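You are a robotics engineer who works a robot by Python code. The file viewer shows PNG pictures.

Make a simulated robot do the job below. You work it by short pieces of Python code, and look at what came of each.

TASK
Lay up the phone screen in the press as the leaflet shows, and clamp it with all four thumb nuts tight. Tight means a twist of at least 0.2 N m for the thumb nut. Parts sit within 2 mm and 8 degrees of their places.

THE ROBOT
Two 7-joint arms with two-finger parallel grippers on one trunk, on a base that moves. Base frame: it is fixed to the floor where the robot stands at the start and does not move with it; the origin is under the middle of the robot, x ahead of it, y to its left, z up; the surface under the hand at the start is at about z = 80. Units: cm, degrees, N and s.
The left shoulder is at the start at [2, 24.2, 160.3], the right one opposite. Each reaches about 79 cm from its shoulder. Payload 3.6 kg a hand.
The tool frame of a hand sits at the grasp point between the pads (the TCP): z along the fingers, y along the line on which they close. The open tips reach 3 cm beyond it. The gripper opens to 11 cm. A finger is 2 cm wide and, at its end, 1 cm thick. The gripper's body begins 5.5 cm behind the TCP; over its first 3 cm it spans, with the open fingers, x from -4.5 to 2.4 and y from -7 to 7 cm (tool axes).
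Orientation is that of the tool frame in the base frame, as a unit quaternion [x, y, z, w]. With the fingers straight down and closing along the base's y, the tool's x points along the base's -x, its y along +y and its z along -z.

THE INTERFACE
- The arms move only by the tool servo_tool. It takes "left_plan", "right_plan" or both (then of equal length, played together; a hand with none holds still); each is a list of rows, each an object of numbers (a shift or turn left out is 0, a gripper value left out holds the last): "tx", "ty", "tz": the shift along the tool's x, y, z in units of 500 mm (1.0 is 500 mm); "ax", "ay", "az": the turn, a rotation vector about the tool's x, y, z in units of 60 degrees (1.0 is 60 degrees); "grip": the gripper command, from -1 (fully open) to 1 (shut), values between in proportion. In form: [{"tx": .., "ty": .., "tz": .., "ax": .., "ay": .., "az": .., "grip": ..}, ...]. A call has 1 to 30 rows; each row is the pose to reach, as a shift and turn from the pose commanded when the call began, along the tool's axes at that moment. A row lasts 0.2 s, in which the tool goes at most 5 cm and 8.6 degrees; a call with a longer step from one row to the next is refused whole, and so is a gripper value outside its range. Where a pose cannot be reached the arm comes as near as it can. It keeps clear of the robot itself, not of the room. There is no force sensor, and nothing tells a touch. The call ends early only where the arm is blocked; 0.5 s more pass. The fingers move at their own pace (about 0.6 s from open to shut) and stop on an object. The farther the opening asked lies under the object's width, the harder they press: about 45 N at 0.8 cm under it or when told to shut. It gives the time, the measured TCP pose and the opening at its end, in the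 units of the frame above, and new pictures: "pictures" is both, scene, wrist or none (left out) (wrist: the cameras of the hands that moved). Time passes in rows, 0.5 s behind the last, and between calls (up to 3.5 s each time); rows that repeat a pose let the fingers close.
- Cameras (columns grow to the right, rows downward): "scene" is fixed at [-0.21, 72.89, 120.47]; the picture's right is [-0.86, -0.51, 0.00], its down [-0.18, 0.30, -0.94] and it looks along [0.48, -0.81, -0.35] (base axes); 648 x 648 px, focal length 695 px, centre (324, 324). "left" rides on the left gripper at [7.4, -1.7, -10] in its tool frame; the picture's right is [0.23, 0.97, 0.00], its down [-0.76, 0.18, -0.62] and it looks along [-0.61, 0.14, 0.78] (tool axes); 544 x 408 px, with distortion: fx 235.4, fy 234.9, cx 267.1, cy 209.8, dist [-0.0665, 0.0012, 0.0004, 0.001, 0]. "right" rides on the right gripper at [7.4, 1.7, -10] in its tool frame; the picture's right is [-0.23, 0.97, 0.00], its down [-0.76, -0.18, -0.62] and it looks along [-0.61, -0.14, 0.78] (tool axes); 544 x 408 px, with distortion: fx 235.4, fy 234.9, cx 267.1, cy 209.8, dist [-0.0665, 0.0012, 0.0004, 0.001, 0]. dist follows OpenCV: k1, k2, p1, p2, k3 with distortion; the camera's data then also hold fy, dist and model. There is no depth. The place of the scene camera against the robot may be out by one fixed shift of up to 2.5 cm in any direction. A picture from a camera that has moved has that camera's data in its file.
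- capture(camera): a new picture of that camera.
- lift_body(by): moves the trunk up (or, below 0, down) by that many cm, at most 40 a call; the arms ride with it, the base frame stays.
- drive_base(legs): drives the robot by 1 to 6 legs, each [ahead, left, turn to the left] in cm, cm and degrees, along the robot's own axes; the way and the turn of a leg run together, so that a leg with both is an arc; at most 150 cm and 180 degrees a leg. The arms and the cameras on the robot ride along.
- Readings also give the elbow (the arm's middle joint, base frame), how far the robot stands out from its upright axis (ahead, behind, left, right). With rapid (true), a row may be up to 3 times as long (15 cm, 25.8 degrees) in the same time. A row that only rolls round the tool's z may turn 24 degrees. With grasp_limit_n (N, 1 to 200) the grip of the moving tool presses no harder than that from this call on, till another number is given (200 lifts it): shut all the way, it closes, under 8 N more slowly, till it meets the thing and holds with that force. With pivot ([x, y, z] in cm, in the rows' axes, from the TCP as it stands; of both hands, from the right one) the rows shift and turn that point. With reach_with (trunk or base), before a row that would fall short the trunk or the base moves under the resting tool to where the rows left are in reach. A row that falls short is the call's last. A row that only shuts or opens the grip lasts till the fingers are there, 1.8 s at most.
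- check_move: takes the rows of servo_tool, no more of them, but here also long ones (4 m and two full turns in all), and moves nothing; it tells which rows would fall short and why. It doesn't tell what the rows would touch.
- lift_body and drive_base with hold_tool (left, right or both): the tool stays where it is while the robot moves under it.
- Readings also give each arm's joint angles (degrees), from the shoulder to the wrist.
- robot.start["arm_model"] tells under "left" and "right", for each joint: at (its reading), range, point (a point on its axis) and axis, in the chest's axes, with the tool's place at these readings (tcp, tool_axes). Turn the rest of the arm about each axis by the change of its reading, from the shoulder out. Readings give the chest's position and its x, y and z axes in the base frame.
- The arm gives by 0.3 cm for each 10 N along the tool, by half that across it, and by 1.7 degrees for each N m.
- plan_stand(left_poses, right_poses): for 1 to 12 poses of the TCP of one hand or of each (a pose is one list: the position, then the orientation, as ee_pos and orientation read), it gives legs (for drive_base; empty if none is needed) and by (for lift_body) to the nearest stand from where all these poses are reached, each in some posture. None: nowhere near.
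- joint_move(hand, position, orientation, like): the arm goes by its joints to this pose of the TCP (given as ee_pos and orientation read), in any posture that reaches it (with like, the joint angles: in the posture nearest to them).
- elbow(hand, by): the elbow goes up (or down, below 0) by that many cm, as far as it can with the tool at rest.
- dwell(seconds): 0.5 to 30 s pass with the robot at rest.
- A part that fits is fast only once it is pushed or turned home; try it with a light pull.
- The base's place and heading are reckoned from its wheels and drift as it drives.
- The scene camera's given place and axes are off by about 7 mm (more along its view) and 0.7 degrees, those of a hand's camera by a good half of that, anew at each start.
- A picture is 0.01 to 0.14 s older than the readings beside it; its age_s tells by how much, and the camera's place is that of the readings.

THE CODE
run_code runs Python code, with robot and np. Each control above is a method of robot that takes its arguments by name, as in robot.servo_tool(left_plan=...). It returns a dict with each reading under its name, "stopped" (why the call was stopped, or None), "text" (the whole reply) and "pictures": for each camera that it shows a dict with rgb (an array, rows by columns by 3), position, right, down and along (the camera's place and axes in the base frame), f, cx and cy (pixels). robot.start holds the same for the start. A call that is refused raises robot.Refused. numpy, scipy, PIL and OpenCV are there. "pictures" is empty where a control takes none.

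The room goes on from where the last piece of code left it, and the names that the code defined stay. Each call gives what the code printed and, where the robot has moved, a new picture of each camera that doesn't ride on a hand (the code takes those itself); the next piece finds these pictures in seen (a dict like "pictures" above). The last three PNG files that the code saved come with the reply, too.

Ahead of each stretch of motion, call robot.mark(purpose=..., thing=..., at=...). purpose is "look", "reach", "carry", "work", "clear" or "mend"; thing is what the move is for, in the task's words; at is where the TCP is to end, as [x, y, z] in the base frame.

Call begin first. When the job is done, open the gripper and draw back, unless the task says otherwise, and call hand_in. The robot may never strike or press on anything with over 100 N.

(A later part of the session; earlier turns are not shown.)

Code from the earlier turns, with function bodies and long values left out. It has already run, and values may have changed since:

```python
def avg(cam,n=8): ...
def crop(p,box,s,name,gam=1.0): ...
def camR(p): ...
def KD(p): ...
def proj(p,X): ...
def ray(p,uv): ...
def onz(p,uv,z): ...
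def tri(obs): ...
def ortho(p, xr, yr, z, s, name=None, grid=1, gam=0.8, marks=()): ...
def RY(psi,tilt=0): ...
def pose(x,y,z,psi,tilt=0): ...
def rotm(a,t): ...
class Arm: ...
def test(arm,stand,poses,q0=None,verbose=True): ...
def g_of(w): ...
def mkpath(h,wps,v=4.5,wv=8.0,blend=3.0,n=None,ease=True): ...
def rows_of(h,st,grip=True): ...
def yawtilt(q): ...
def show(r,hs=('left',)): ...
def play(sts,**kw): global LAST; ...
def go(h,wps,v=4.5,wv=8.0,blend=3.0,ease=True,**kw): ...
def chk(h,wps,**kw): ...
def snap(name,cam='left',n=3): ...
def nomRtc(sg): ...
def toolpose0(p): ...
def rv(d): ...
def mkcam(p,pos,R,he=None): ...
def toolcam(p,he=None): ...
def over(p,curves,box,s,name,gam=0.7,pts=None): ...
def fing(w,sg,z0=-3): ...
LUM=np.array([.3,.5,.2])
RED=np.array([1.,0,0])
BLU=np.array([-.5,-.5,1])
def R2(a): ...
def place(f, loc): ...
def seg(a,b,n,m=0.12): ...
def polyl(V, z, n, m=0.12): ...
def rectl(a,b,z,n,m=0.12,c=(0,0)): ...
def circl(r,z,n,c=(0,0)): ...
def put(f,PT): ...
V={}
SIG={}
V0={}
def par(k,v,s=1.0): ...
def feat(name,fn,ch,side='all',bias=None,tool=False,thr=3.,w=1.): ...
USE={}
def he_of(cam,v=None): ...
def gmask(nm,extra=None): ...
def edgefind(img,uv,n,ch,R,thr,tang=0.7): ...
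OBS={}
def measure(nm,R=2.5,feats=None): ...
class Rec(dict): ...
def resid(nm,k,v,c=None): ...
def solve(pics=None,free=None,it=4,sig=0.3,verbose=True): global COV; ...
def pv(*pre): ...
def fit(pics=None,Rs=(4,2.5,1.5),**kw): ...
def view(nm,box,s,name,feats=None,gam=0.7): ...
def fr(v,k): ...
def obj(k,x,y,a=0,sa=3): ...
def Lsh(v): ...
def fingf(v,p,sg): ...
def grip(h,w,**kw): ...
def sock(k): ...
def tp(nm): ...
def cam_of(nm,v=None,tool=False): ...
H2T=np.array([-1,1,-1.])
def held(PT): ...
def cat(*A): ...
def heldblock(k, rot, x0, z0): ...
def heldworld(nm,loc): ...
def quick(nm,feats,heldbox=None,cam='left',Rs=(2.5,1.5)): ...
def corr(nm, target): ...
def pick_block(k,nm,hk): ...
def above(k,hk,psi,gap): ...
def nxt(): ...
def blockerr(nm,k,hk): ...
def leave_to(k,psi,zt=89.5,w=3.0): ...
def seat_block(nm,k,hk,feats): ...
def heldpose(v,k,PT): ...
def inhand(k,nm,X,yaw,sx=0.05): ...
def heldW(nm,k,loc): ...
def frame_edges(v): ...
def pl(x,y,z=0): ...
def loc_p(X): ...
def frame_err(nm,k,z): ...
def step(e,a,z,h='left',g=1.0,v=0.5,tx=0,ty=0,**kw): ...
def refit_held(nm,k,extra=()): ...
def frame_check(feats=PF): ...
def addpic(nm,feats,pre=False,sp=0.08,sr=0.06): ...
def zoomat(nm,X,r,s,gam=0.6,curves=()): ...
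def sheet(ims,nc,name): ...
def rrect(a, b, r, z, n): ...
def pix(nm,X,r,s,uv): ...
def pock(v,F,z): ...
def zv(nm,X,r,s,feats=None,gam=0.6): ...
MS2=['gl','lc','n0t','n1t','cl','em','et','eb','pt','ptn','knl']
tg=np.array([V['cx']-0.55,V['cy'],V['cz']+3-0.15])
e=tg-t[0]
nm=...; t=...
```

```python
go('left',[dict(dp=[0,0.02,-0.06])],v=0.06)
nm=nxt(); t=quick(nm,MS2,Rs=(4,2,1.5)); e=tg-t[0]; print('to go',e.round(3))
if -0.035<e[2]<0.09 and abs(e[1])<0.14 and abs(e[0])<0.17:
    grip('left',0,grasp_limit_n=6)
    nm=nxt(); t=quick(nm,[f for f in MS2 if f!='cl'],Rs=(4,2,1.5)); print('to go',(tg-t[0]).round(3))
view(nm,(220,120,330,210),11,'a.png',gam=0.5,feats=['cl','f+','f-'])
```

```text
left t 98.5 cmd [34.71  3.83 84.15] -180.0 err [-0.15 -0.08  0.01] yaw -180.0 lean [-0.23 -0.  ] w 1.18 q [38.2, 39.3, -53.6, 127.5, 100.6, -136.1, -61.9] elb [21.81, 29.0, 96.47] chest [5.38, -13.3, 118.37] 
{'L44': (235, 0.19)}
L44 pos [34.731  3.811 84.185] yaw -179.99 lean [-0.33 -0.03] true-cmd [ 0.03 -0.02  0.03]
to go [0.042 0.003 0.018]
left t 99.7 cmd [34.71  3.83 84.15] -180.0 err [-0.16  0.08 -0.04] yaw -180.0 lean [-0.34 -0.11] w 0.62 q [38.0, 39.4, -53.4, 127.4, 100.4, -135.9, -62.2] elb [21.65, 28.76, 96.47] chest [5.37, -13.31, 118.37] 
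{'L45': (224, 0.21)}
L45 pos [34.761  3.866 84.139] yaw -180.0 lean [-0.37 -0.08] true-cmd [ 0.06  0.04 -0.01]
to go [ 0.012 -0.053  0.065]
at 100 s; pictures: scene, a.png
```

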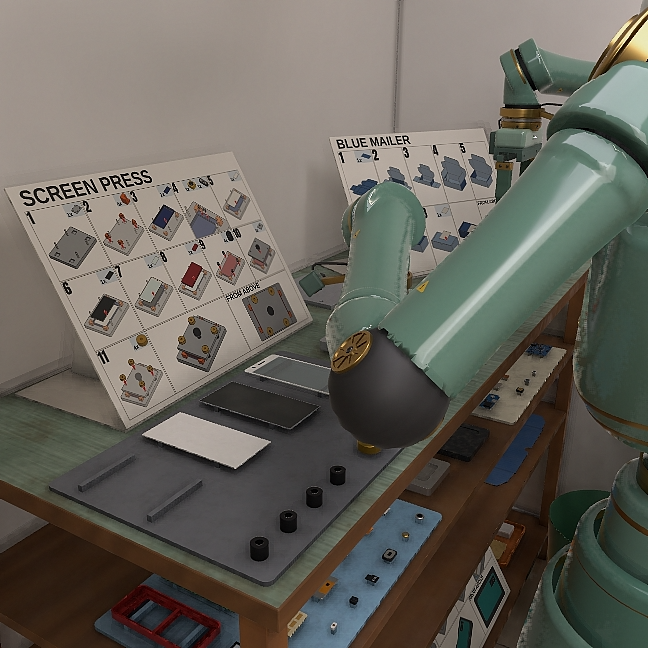

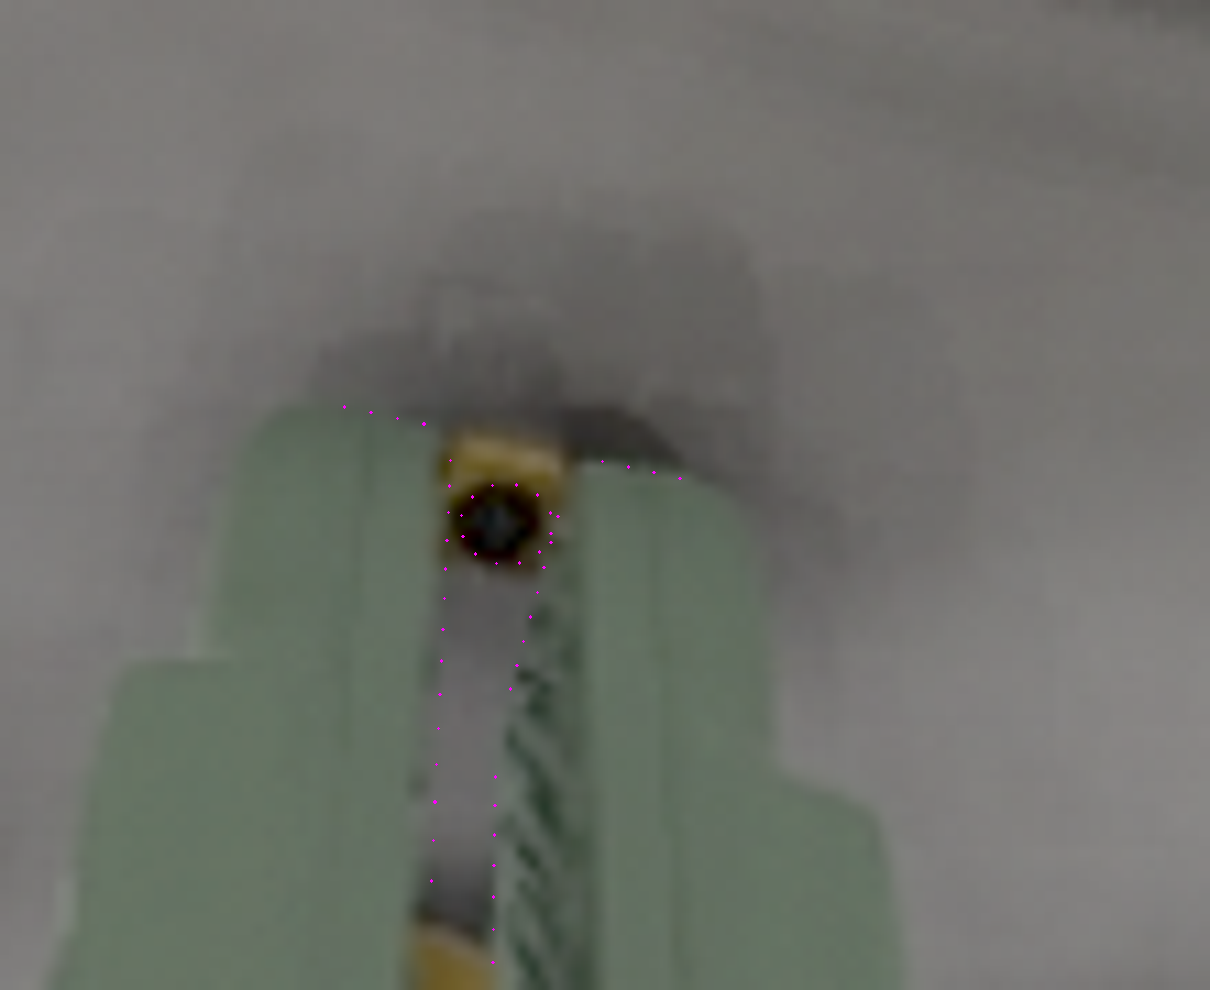

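```python
inhand('hc',nm,[V['cx'],V['cy'],V['cz']],-180); V['hcy']=V0['hcy']=0; SIG['hcy']=0.015
feat('hcl',lambda v,p: heldpose(v,'hc',circl(v['cr'],0,12)),-RED,'all','b_cl',tool=True)
obj('G',V['px']-0.04,V['py'],V['pa']+0.2,0.5); par('Gz',V['pz']+V['Fh'],0.08)
def Gw(x,y,z=0): return place(fr(V,'G'),np.array([[x,y,V['Gz']+z]],float))[0]
def loc_G(X): X=np.atleast_2d(X); return np.c_[(X[:,:2]-[V['Gx'],V['Gy']])@R2(V['Ga']),X[:,2]-V['Gz']]
psi=V['Ga']-180; o=R2(psi)@[V['hcx'],0]; t=Gw(V['qx'],V['qcy'],V['qz']+1.1+3)-[o[0],o[1],0]
robot.mark(purpose='carry',thing='front camera',at=[t[0],t[1],t[2]-1.1])
go('left',[dict(dp=[0,0,5.2],v=2.5),dict(p=[t[0],t[1],89.5],psi=psi),dict(p=t,v=1.3)],blend=1.8,v=3.5)
feat('Gt',lambda v,p: put(fr(v,'G'),rectl(v['Fl'],v['Fw'],v['Gz'],[14,28,14,28],.13)),BLU,'far','b_F',thr=2)
feat('Gq',lambda v,p: pock(v,'G',v['Gz']),-LUM,'all','b_q',thr=2)
obj('kfl2',V['kflx'],V['kfly'],V['kfla'],2)
feat('kfl2',lambda v,p: put(fr(v,'kfl2'),polyl(Lsh(v),v['kz'],[3,3,3,7,7,3],.22)),RED,'all','b_k')
nm=nxt(); snap(nm); addpic(nm,['pt','ptn','gl','Pt','Pb']); fit([nm],Rs=(5,3,1.5),free=lambda u:u.startswith(nm+'_'))
USE[nm]+=['Gt','Gq','kfl2','kfr','hcl','f+','f-']; fit([nm],Rs=(3,2,1.5),free=lambda u:u.startswith((nm+'_','G','kf','hc'))); pv('G','kf','hc',nm)
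print(loc_G(heldW(nm,'hc',[0,0,0])),V['qx'],V['qcy'],tp(nm))
view(nm,(0,0,544,300),2.6,'b.png',gam=0.6); view(nm,(200,100,350,210),9,'a.png',gam=0.5)
```

```text
in hand [-0.58   0.049 -2.782] [-0.08  0.37 -0.  ]
left t 102.4 cmd [ 47.46 -13.72  85.99] -176.7 err [-0.08  0.06 -0.03] yaw -177.02 lean [-0.01  0.23] w 0.63 q [59.6, 4.1, -61.2, 83.4, 95.6, -133.2, -64.7] elb [32.63, 10.78, 99.32] chest [5.41, -13.34, 118.35] 
{'L46': (155, 0.16)}
{'L46': (285, 0.2)}
Gx=41.326(0.024)  Gy=-15.816(0.037)  Ga=3.146(0.264)  Gz=82.059(0.049)
kflx=48.699(0.000)  kfly=-11.809(0.000)  kfla=-86.932(0.000)  kfrx=49.162(0.012)  kfry=-19.027(0.014)  kfra=183.086(0.901)  kfl2x=48.721(0.012)  kfl2y=-11.781(0.015)  kfl2a=-85.905(0.920)
hcx=-0.582(0.015)  hcy=-0.004(0.009)  hcz=-2.782(0.019)  hcr=-0.076(0.100)  hcp=0.358(0.300)  hca=-0.000(0.200)
L46_0=0.100(0.007)  L46_1=-0.057(0.009)  L46_2=0.005(0.008)  L46_3=0.027(0.028)  L46_4=-0.013(0.050)  L46_5=0.082(0.032)
[[6.83890489 1.8554951  1.14040449]] 6.863372005585068 1.781850143535233 (array([ 47.4755259 , -13.63506179,  85.9822207 ]), np.float64(-176.97045900683588), array([-0.07884073,  0.24887071]))
at 102 s; pictures: scene, b.png, a.png
```

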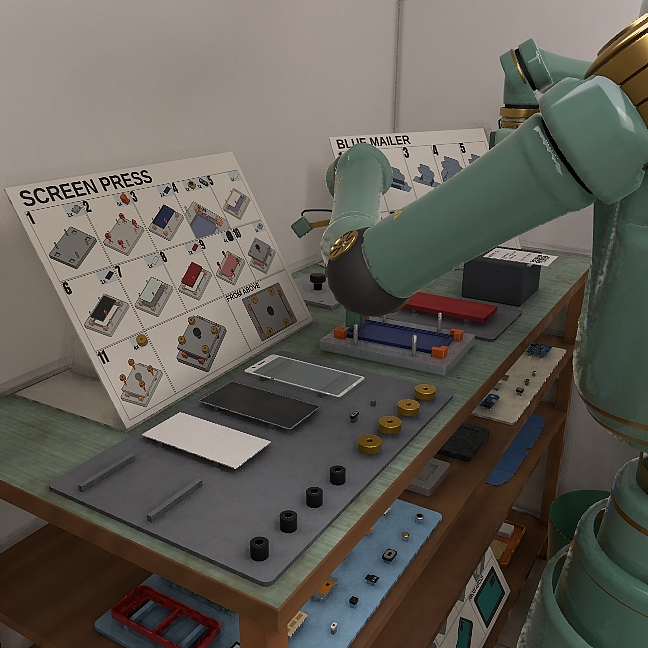

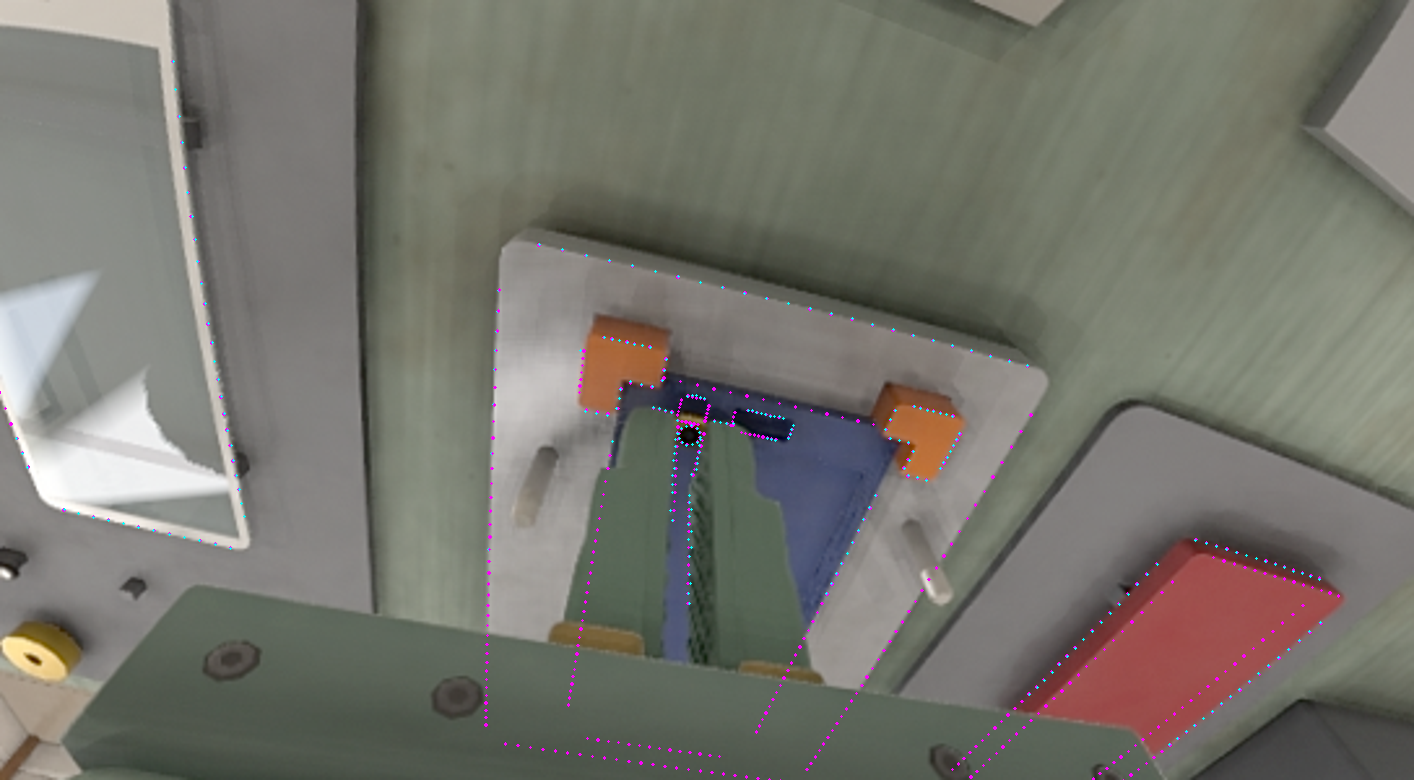

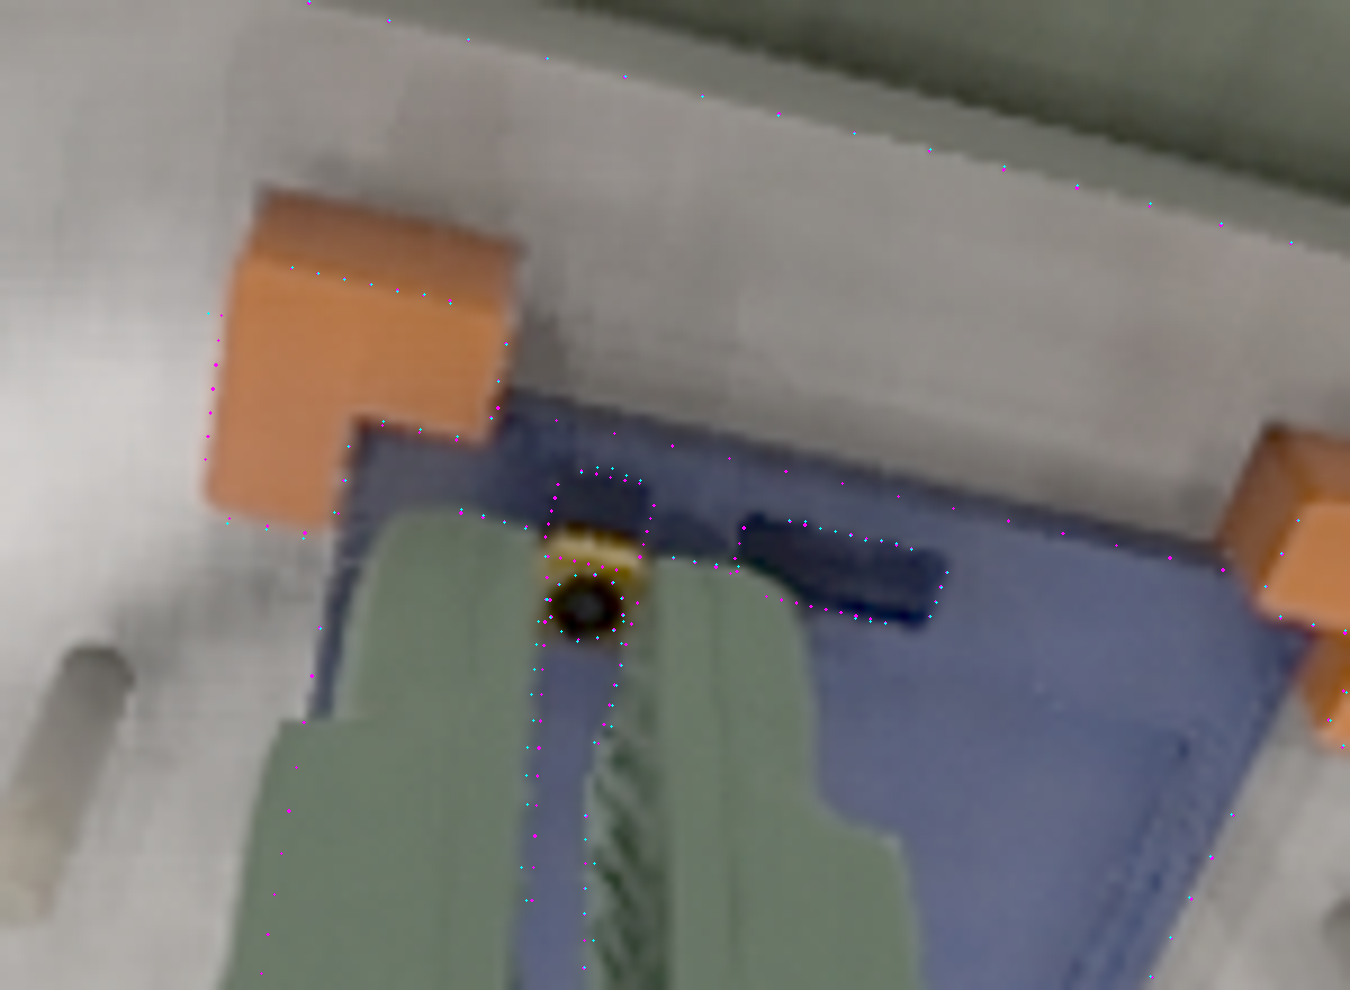

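```python
PG=['pt','ptn','gl','Pt','Pb','Gt','Gq','kfl2','kfr']
def small_err(nm,k,qy):
    L=loc_G(heldW(nm,k,[0,0,0]))[0]; tip=loc_G(heldworld(nm,[0,0,-3]))[0]
    e=np.array([L[0]-V['qx'],L[1]-qy,tip[2]-V['qz']]); print(nm,'part off pocket',e[:2].round(3),'tips above step',round(e[2],3),'yaw',round((tp(nm)[1]+180-V['Ga']+180)%360-180,2)); return e
e=small_err(nm,'hc',V['qcy']); step(e,0,0.3,g=0.8,v=0.3)
nm=nxt(); quick(nm,PG,Rs=(4,2,1.5)); e=small_err(nm,'hc',V['qcy'])
view(nm,(220,120,330,200),12,'a.png',gam=0.45,feats=PG+['hcl'])
```

```text
L46 part off pocket [-0.024  0.074] tips above step 1.048 yaw -0.12
left t 103.5 cmd [ 47.48 -13.77  85.24] -176.7 err [-0.1  -0.09  0.17] yaw -177.02 lean [-0.01  0.23] w 0.63 q [58.9, 3.8, -61.2, 82.6, 94.0, -132.1, -66.0] elb [32.52, 10.4, 99.2] chest [5.41, -13.34, 118.35] 
{'L47': (214, 0.18)}
L47 pos [ 47.463 -13.768  85.323] yaw -176.93 lean [-0.09  0.21] true-cmd [-0.02  0.    0.08]
L47 part off pocket [-0.045 -0.06 ] tips above step 0.389 yaw -0.08
at 103 s; pictures: scene, a.png
```

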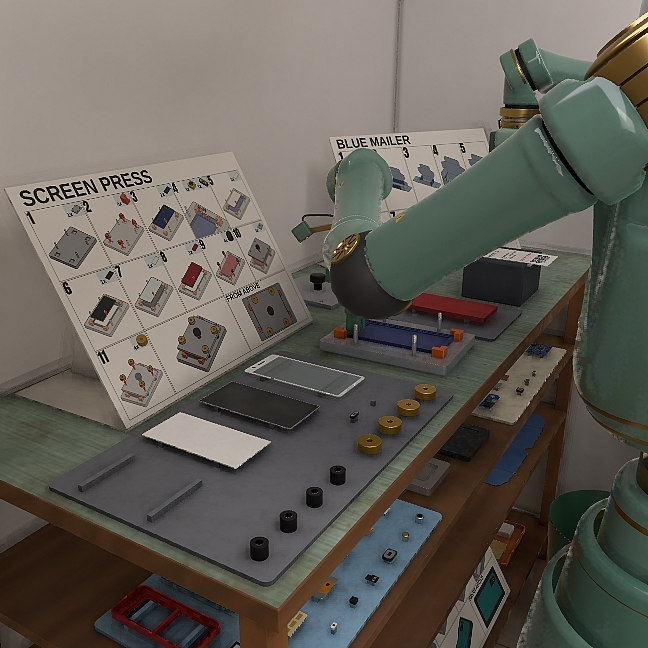

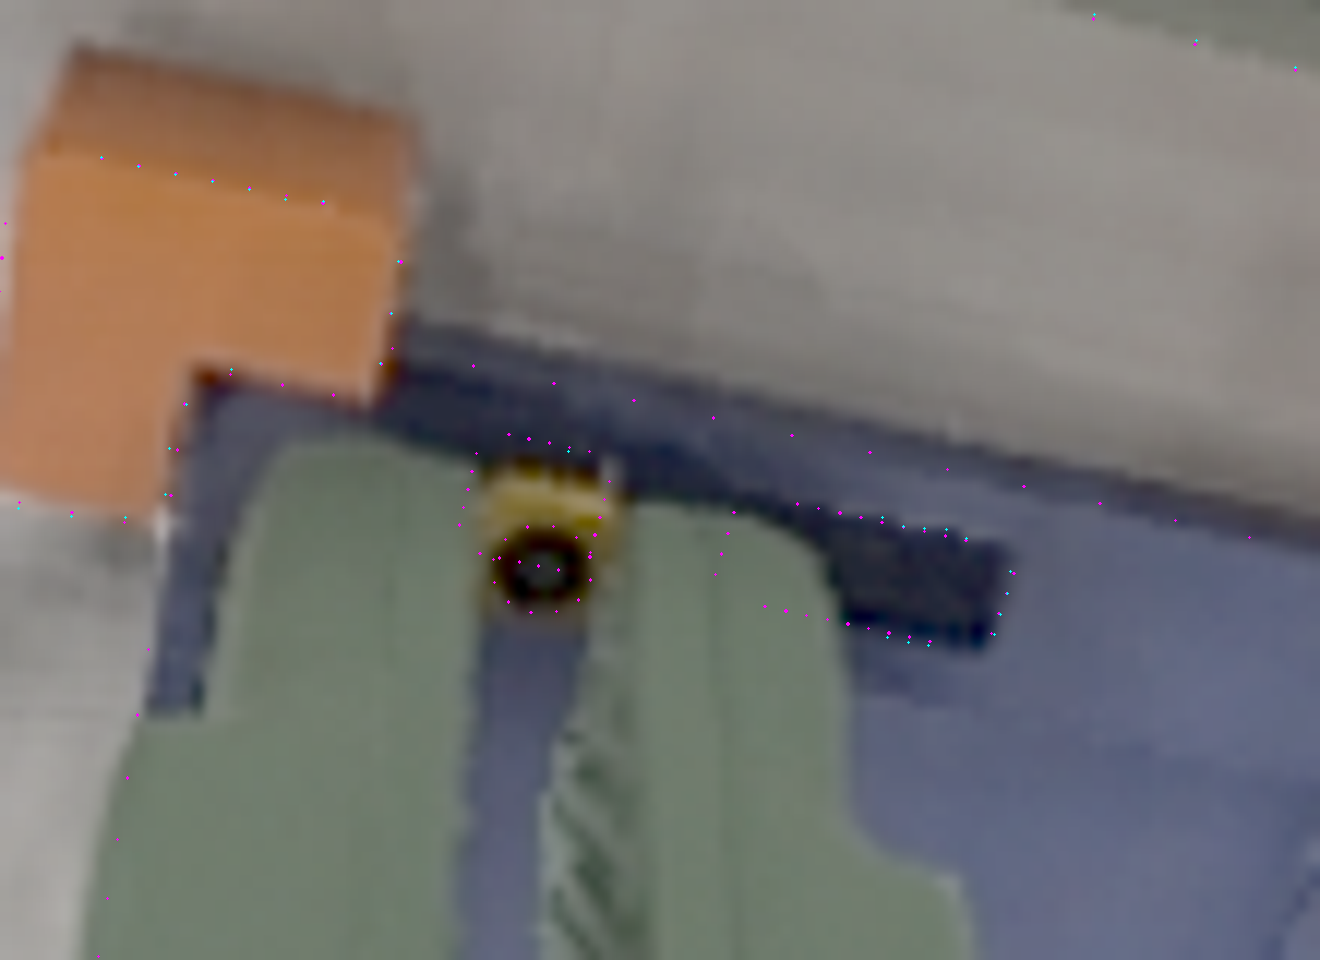

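```python
d=R2(V['pa'])@(-e[:2]*np.array([1,.7]))
go('left',[dict(dp=[d[0],d[1],-0.2],blend=0.03),dict(dp=[0,0,-(e[2]-0.2)-0.13])],v=0.17)
nm=nxt(); quick(nm,PG,Rs=(4,2,1.5)); e=small_err(nm,'hc',V['qcy'])
view(nm,(220,120,330,200),12,'a.png',gam=0.45,feats=PG+['hcl'])
```

```text
left t 104.6 cmd [ 47.53 -13.73  84.72] -176.7 err [-0.26 -0.03  0.26] yaw -176.91 lean [0.11 0.12] w 0.63 q [58.5, 3.6, -61.0, 82.0, 92.9, -131.2, -67.3] elb [32.15, 10.4, 99.03] chest [5.43, -13.39, 118.4] 
{'L48': (211, 0.2)}
L48 pos [ 47.532 -13.758  85.032] yaw -177.03 lean [0.   0.05] true-cmd [ 0.01 -0.03  0.31]
L48 part off pocket [ 0.029 -0.062] tips above step 0.098 yaw -0.18
at 105 s; pictures: scene, a.png
```

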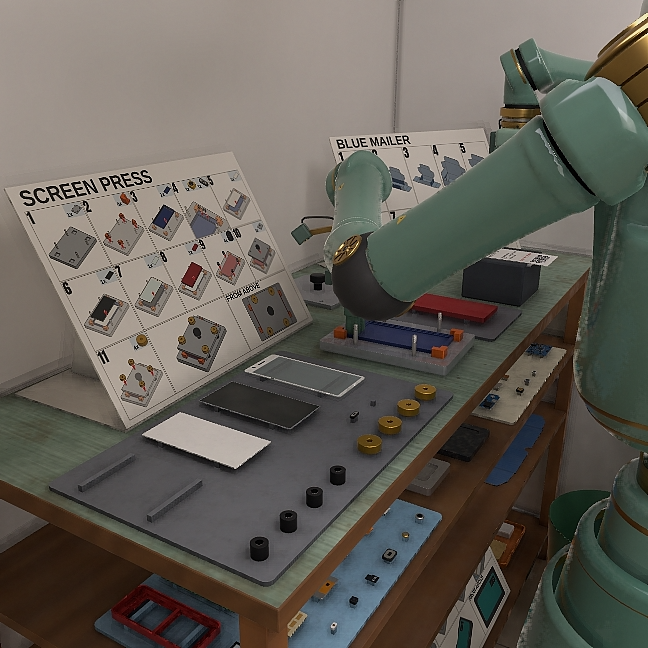

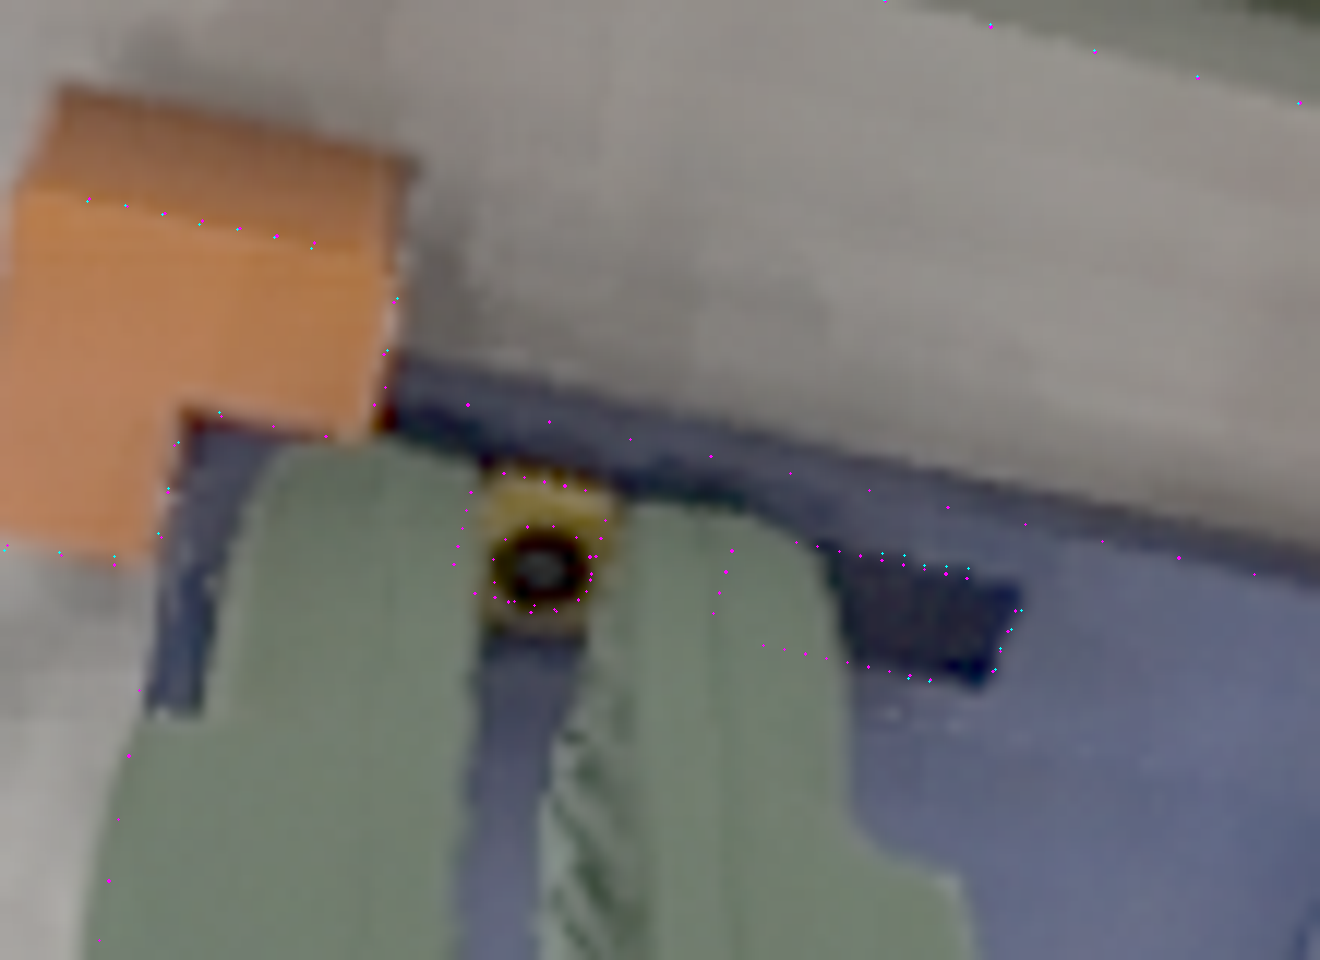

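```python
robot.mark(purpose='work',thing='front camera',at=[47.5,-13.69,84.95])
go('left',[dict(dp=[-0.035,0.09,0.08])],v=0.04)
nm=nxt(); quick(nm,PG,Rs=(4,2,1.5)); e=small_err(nm,'hc',V['qcy'])
view(nm,(220,120,330,200),12,'a.png',gam=0.45,feats=PG+['hcl'])
```

```text
left t 105.9 cmd [ 47.49 -13.64  84.8 ] -176.7 err [-0.26 -0.08  0.18] yaw -176.91 lean [0.34 0.01] w 0.63 q [58.4, 3.9, -61.1, 82.6, 92.8, -131.2, -66.9] elb [32.11, 10.4, 99.3] chest [5.4, -13.24, 118.39] 
{'L49': (210, 0.22)}
L49 pos [ 47.503 -13.734  85.033] yaw -176.95 lean [0.16 0.05] true-cmd [ 0.01 -0.1   0.23]
L49 part off pocket [ 0.009 -0.037] tips above step 0.099 yaw -0.1
at 106 s; pictures: scene, a.png
```

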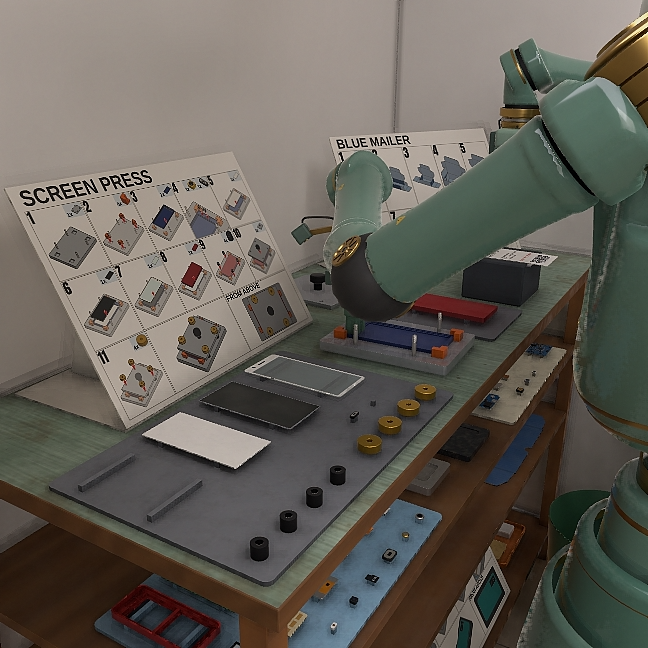

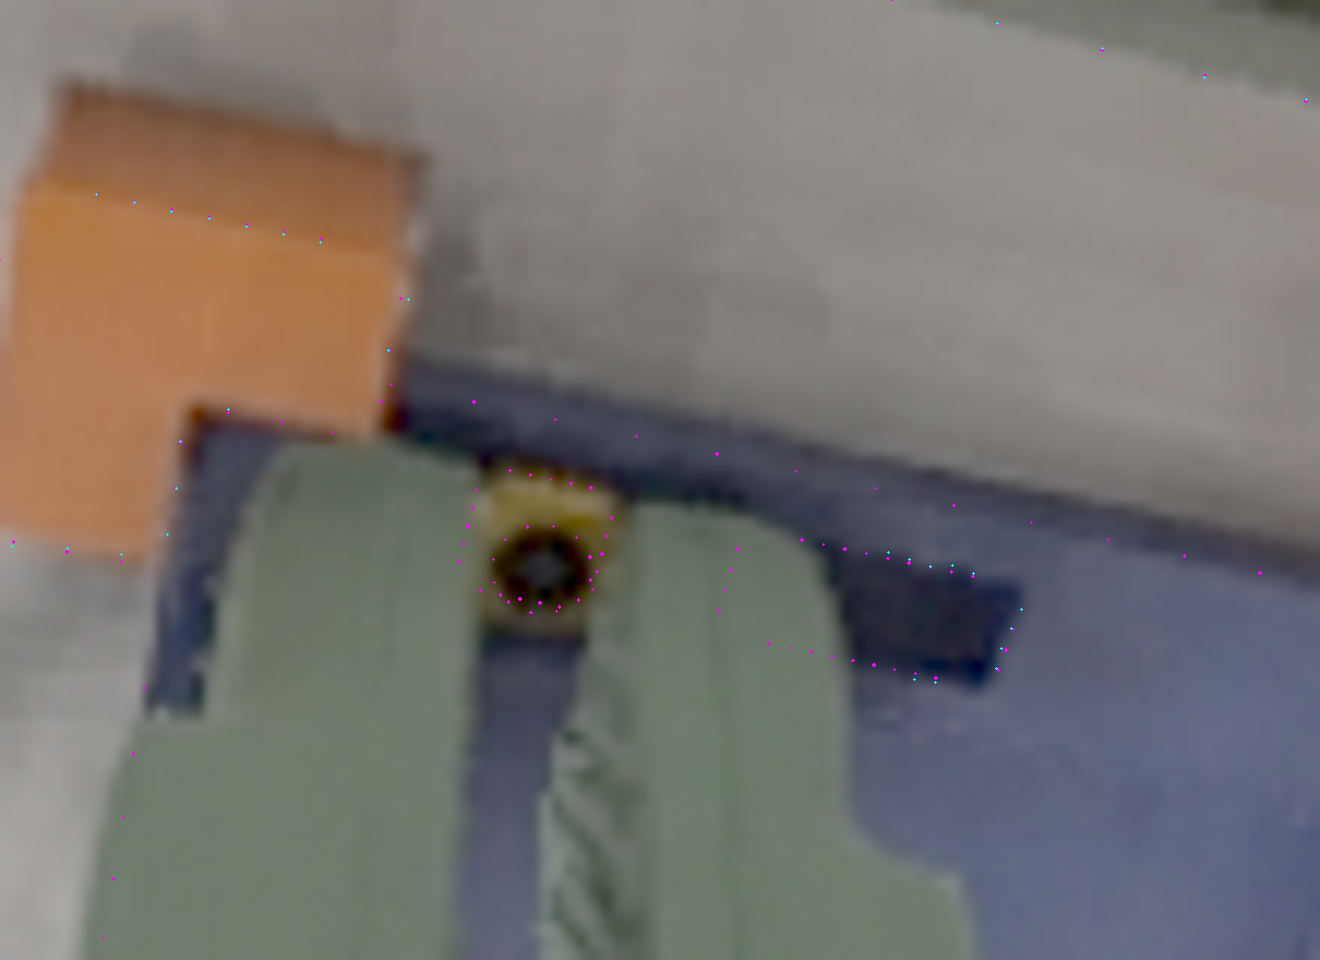

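```python
def handcam(nm):
    c=dict(cam_of(nm,tool=True))
    for k in ('position','right','down','along'): c[k]=c[k]*H2T
    return c
def stretch(im,lo,hi): return np.clip((np.array(im).astype(float)-lo)*255/(hi-lo),0,255).astype(np.uint8)
def orthoG(nm,z,xr=(5.8,8),yr=(-1.3,3.3),s=170):
    c=dict(cam_of(nm)); Rz=rv([0,0,V['Ga']]); o=np.array([V['Gx'],V['Gy'],V['Gz']])
    c['position']=Rz.T@(c['position']-o)
    for k in ('right','down','along'): c[k]=Rz.T@c[k]
    return ortho(c,xr,yr,z,s,None,grid=0.25,gam=1.0)
sheet([stretch(orthoG(k,V['qz']),0,110) for k in ('L46','L47','L48','L49')],2,'a.png')
for k in ('L46','L47','L48','L49'):
    if 'Gq' in OBS[k]:
        idx=OBS[k]['Gq'][0]; r_=resid(k,'Gq',V); ed=np.array(['c+x']*5+['c+y']*5+['c-x']*5+['c-y']*5+['e+x']*9+['e+y']*4+['e-x']*9+['e-y']*4)[idx]
        print(k,{q:(round(float(r_[ed==q].mean()),2),int((ed==q).sum())) for q in sorted(set(ed))})
USE['L49'].append('hcl'); measure('L49',1.5,['hcl']); print(resid('L49','hcl',V).round(2))
```

```text
L46 {np.str_('c+x'): (-0.41, 5), np.str_('e+x'): (0.04, 9), np.str_('e-x'): (-0.12, 3), np.str_('e-y'): (-0.0, 4)}
L47 {np.str_('c+x'): (0.43, 1), np.str_('e+x'): (-0.18, 5), np.str_('e-x'): (-0.29, 3), np.str_('e-y'): (0.07, 4)}
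L48 {np.str_('e+x'): (-0.53, 5), np.str_('e-x'): (-0.14, 2), np.str_('e-y'): (-0.07, 4)}
L49 {np.str_('e+x'): (-0.24, 5), np.str_('e-x'): (-0.35, 2), np.str_('e-y'): (0.3, 4)}
[ 0.21  0.16 -0.07 -0.27 -0.01 -0.14 -0.26 -0.2  -0.17 -0.36 -0.04  0.04]
at 106 s; pictures: a.png
```

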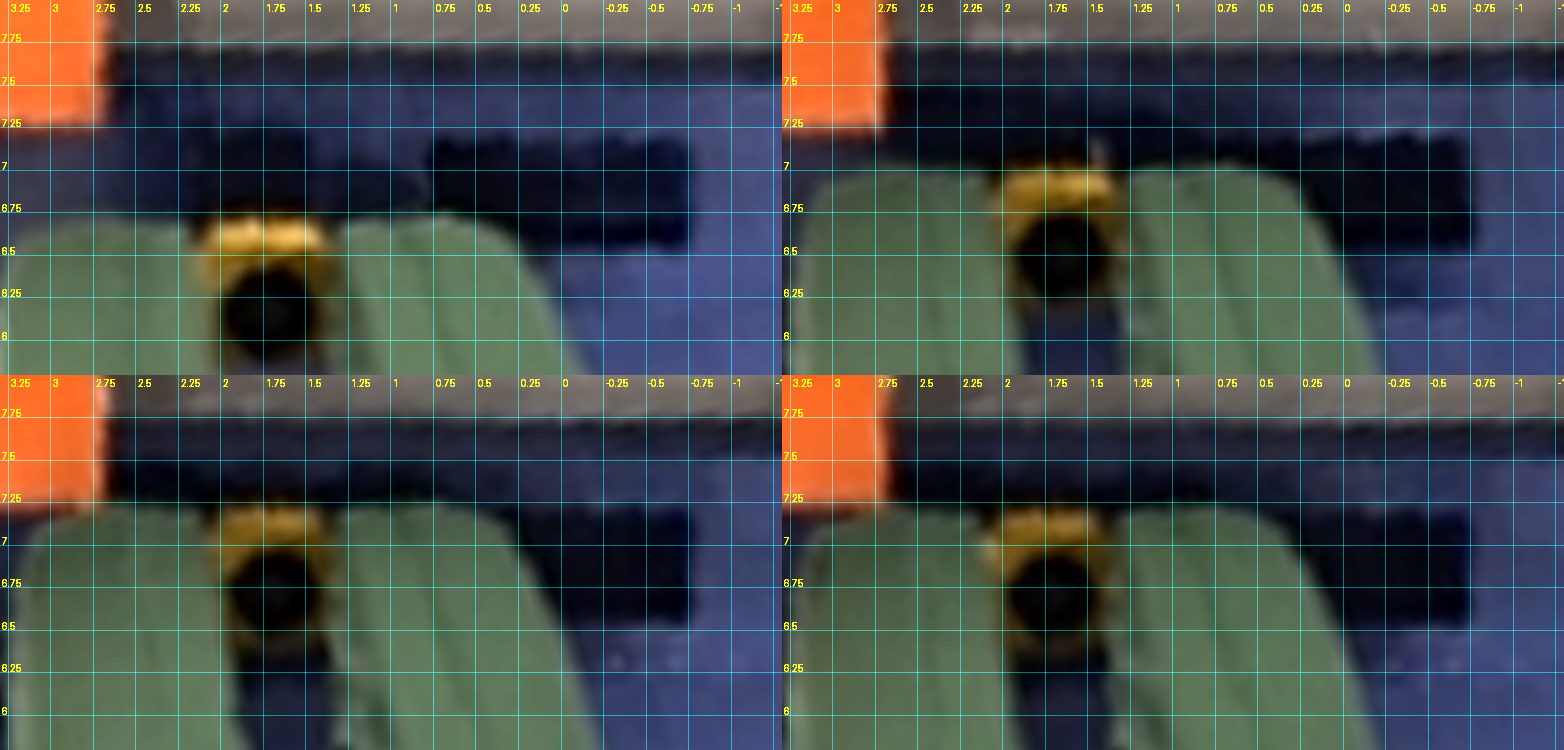

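```python
def frame_now(nm,k0='G'):
    # frame's own pose in this picture
    k='G'+nm
    for s,sg in zip('xya',(0.1,0.1,0.05)): par(k+s,V['G'+s],sg)
    feat(k+'q',lambda v,p: pock(v,k,v['Gz']),-LUM,'all','b_q',thr=2); USE[nm].append(k+'q')
    fit([nm],Rs=(2.5,1.5),free=lambda u:u.startswith(k))
    for s in 'xya': V['G'+s]=V[k+s]
    print('frame in press',loc_p([V['Gx'],V['Gy'],V['Gz']]).round(3))
PG=['pt','ptn','gl','Pt','Pb']
go('left',[dict(dp=[-0.04,0.15,0.0])],v=0.05)
nm=nxt(); quick(nm,PG,Rs=(4,2,1.5)); frame_now(nm); e=small_err(nm,'hc',V['qcy'])
view(nm,(220,120,330,200),12,'a.png',gam=0.45,feats=['Gq','hcl'])
sheet([stretch(orthoG(k,V['qz']),0,110) for k in (nm,)],1,'b.png')
```

```text
left t 107.0 cmd [ 47.45 -13.49  84.8 ] -176.7 err [-0.22 -0.22  0.18] yaw -176.91 lean [0.23 0.01] w 0.63 q [58.4, 4.0, -61.0, 82.6, 92.9, -131.1, -67.0] elb [32.11, 10.4, 99.3] chest [5.4, -13.26, 118.39] 
{'L50': (145, 0.18)}
L50 pos [ 47.504 -13.719  85.03 ] yaw -176.97 lean [ 0.08 -0.03] true-cmd [ 0.05 -0.23  0.23]
{'L50': (156, 0.19)}
frame in press [[0.002 0.075 0.584]]
L50 part off pocket [ 0.001 -0.056] tips above step 0.096 yaw -0.12
at 107 s; pictures: scene, a.png, b.png
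```

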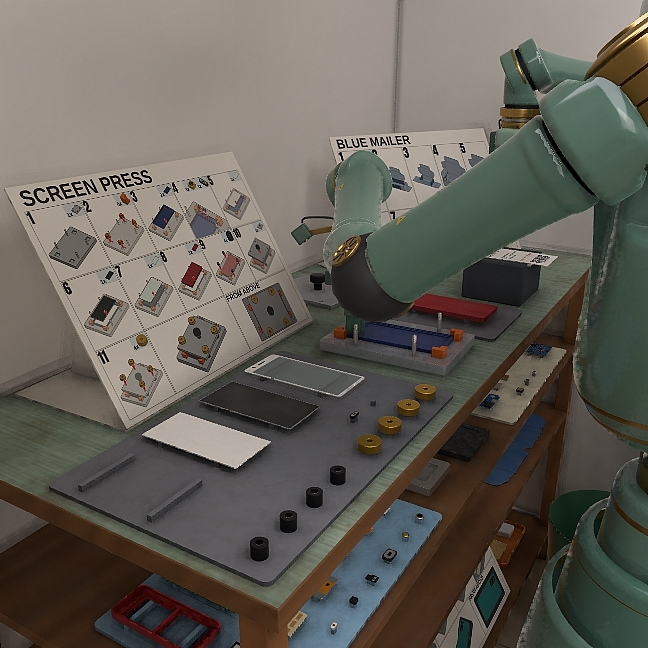

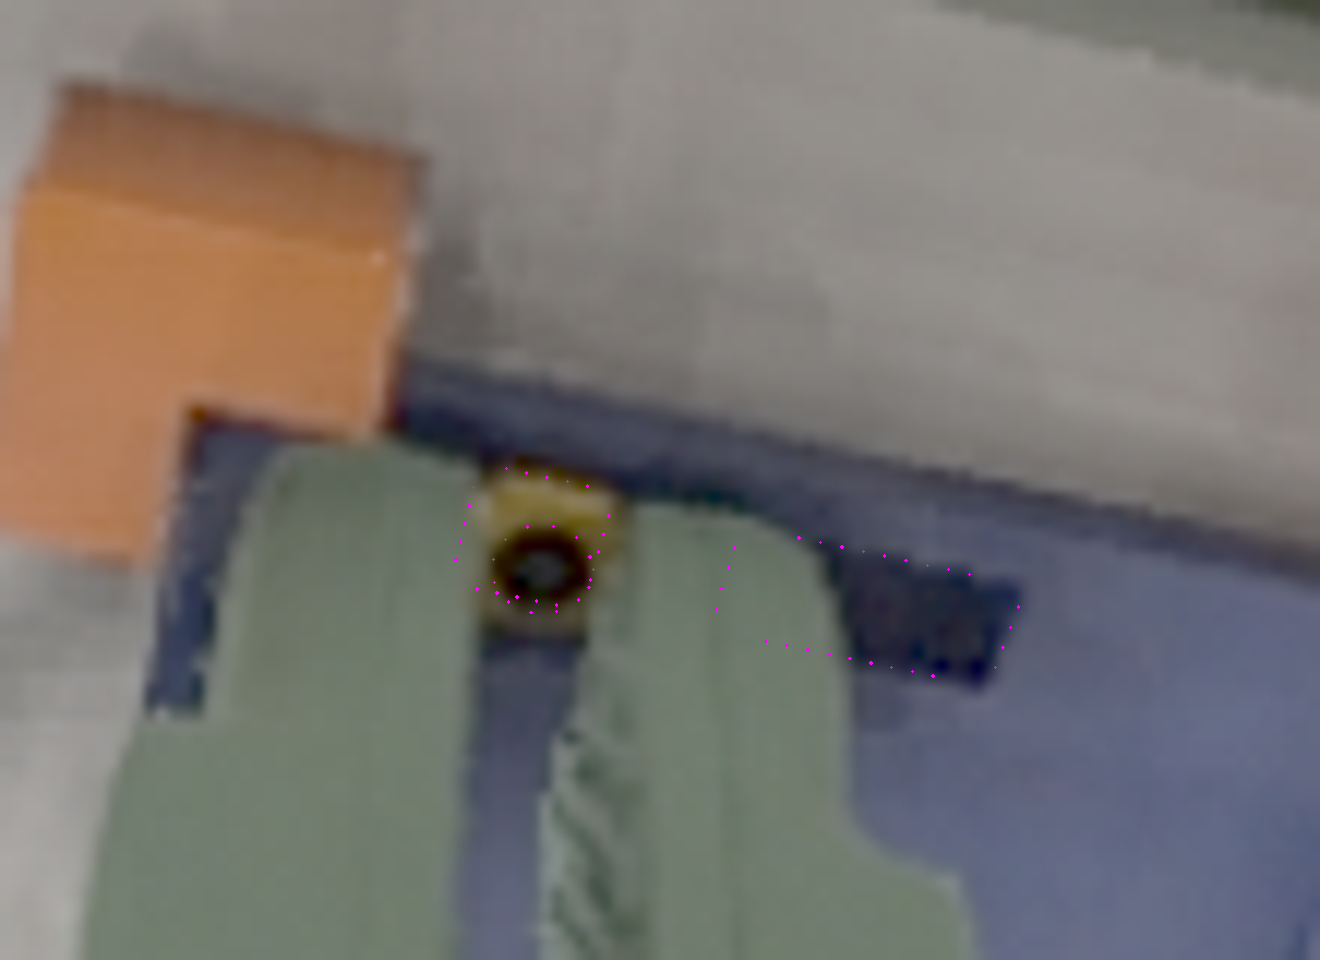

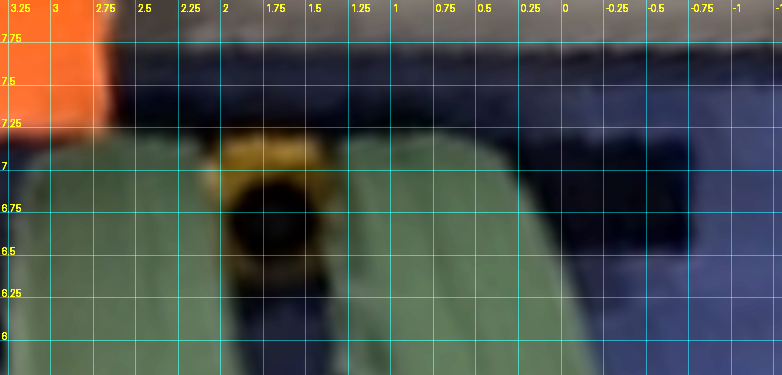

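```python
go('left',[dict(dp=[0.0,-0.07,0.13])],v=0.04)
nm=nxt(); quick(nm,PG,Rs=(4,2,1.5)); frame_now(nm); e=small_err(nm,'hc',V['qcy'])
view(nm,(220,120,330,200),12,'a.png',gam=0.45,feats=['Gq','hcl'])
sheet([stretch(orthoG(k,V['qz']),0,110) for k in (nm,)],1,'b.png')
```

```text
left t 108.1 cmd [ 47.45 -13.56  84.93] -176.7 err [-0.21 -0.15  0.05] yaw -176.79 lean [0.11 0.12] w 0.63 q [58.5, 3.9, -61.1, 82.5, 93.0, -131.2, -67.0] elb [32.11, 10.4, 99.3] chest [5.4, -13.25, 118.39] 
{'L51': (145, 0.15)}
L51 pos [ 47.506 -13.712  85.029] yaw -176.99 lean [ 0.06 -0.04] true-cmd [ 0.05 -0.15  0.1 ]
{'L51': (156, 0.16)}
frame in press [[0.003 0.083 0.584]]
L51 part off pocket [ 0.    -0.058] tips above step 0.095 yaw -0.14
at 108 s; pictures: scene, a.png, b.png
```

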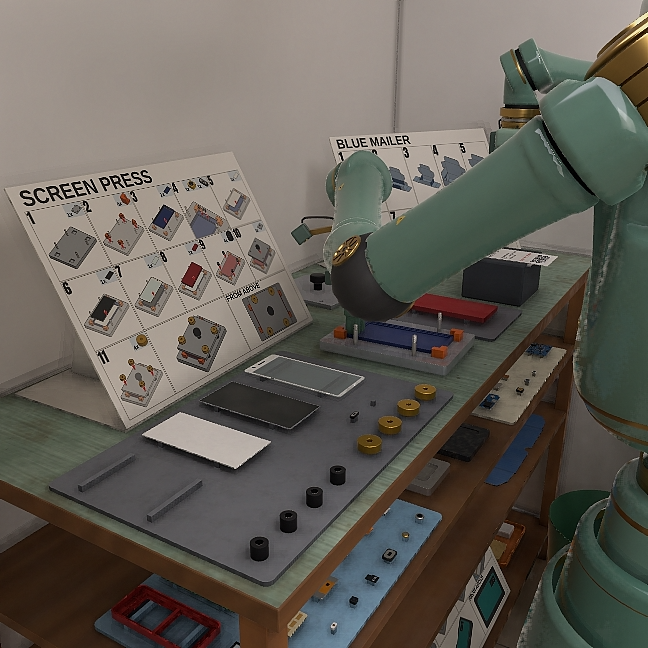

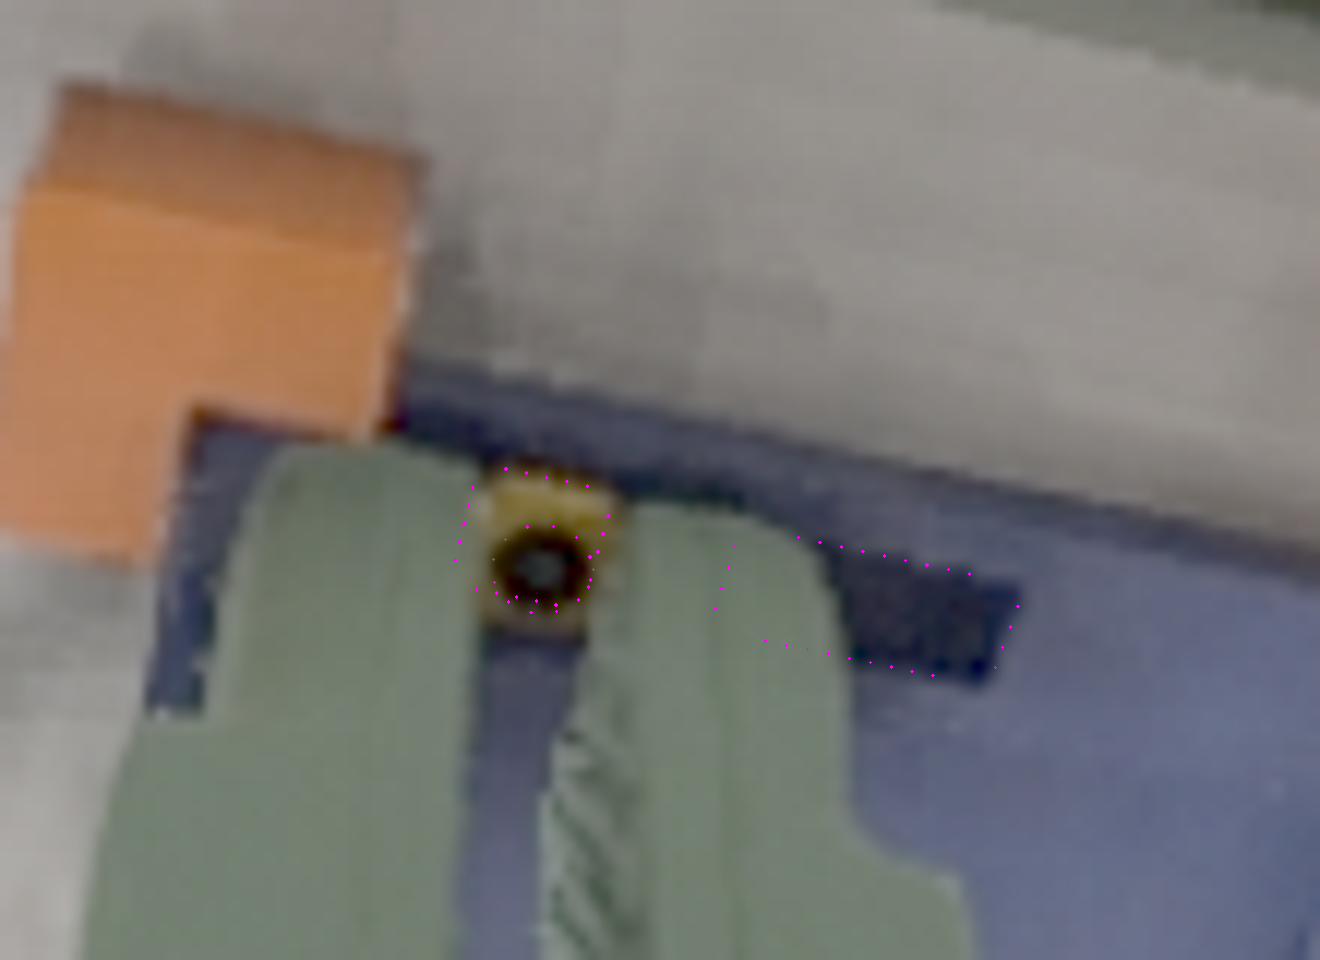

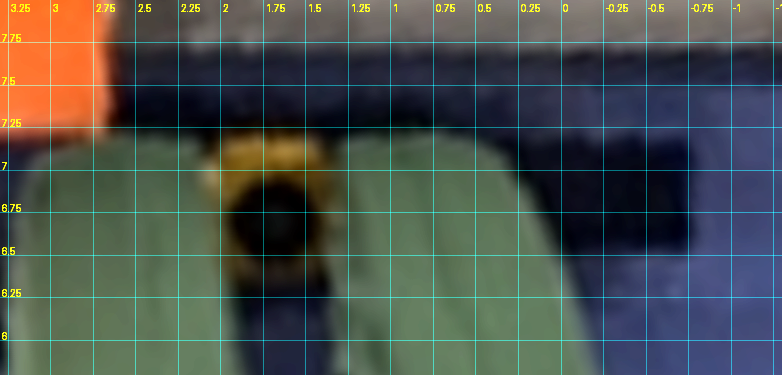

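```python
def look_small(k,qy):
    global nm,e
    nm=nxt(); quick(nm,PG,Rs=(4,2,1.5)); frame_now(nm); e=small_err(nm,k,qy)
    sheet([stretch(orthoG(nm,V['qz'],s=220),0,110)],1,'b.png'); return e
go('left',[dict(dp=[0.0,0.0,0.08])],v=0.03)
look_small('hc',V['qcy'])
```

```text
left t 109.6 cmd [ 47.45 -13.56  85.01] -176.7 err [-0.02 -0.03 -0.  ] yaw -176.79 lean [-0.01  0.23] w 0.63 q [58.6, 3.9, -61.2, 82.4, 93.2, -131.4, -66.8] elb [32.51, 10.36, 99.01] chest [5.4, -13.22, 118.4] 
{'L52': (143, 0.17)}
L52 pos [ 47.515 -13.633  85.038] yaw -176.93 lean [0.06 0.2 ] true-cmd [ 0.06 -0.07  0.02]
{'L52': (156, 0.18)}
frame in press [[-0.     0.064  0.584]]
L52 part off pocket [0.017 0.052] tips above step 0.104 yaw -0.07
at 110 s; pictures: scene, b.png
```

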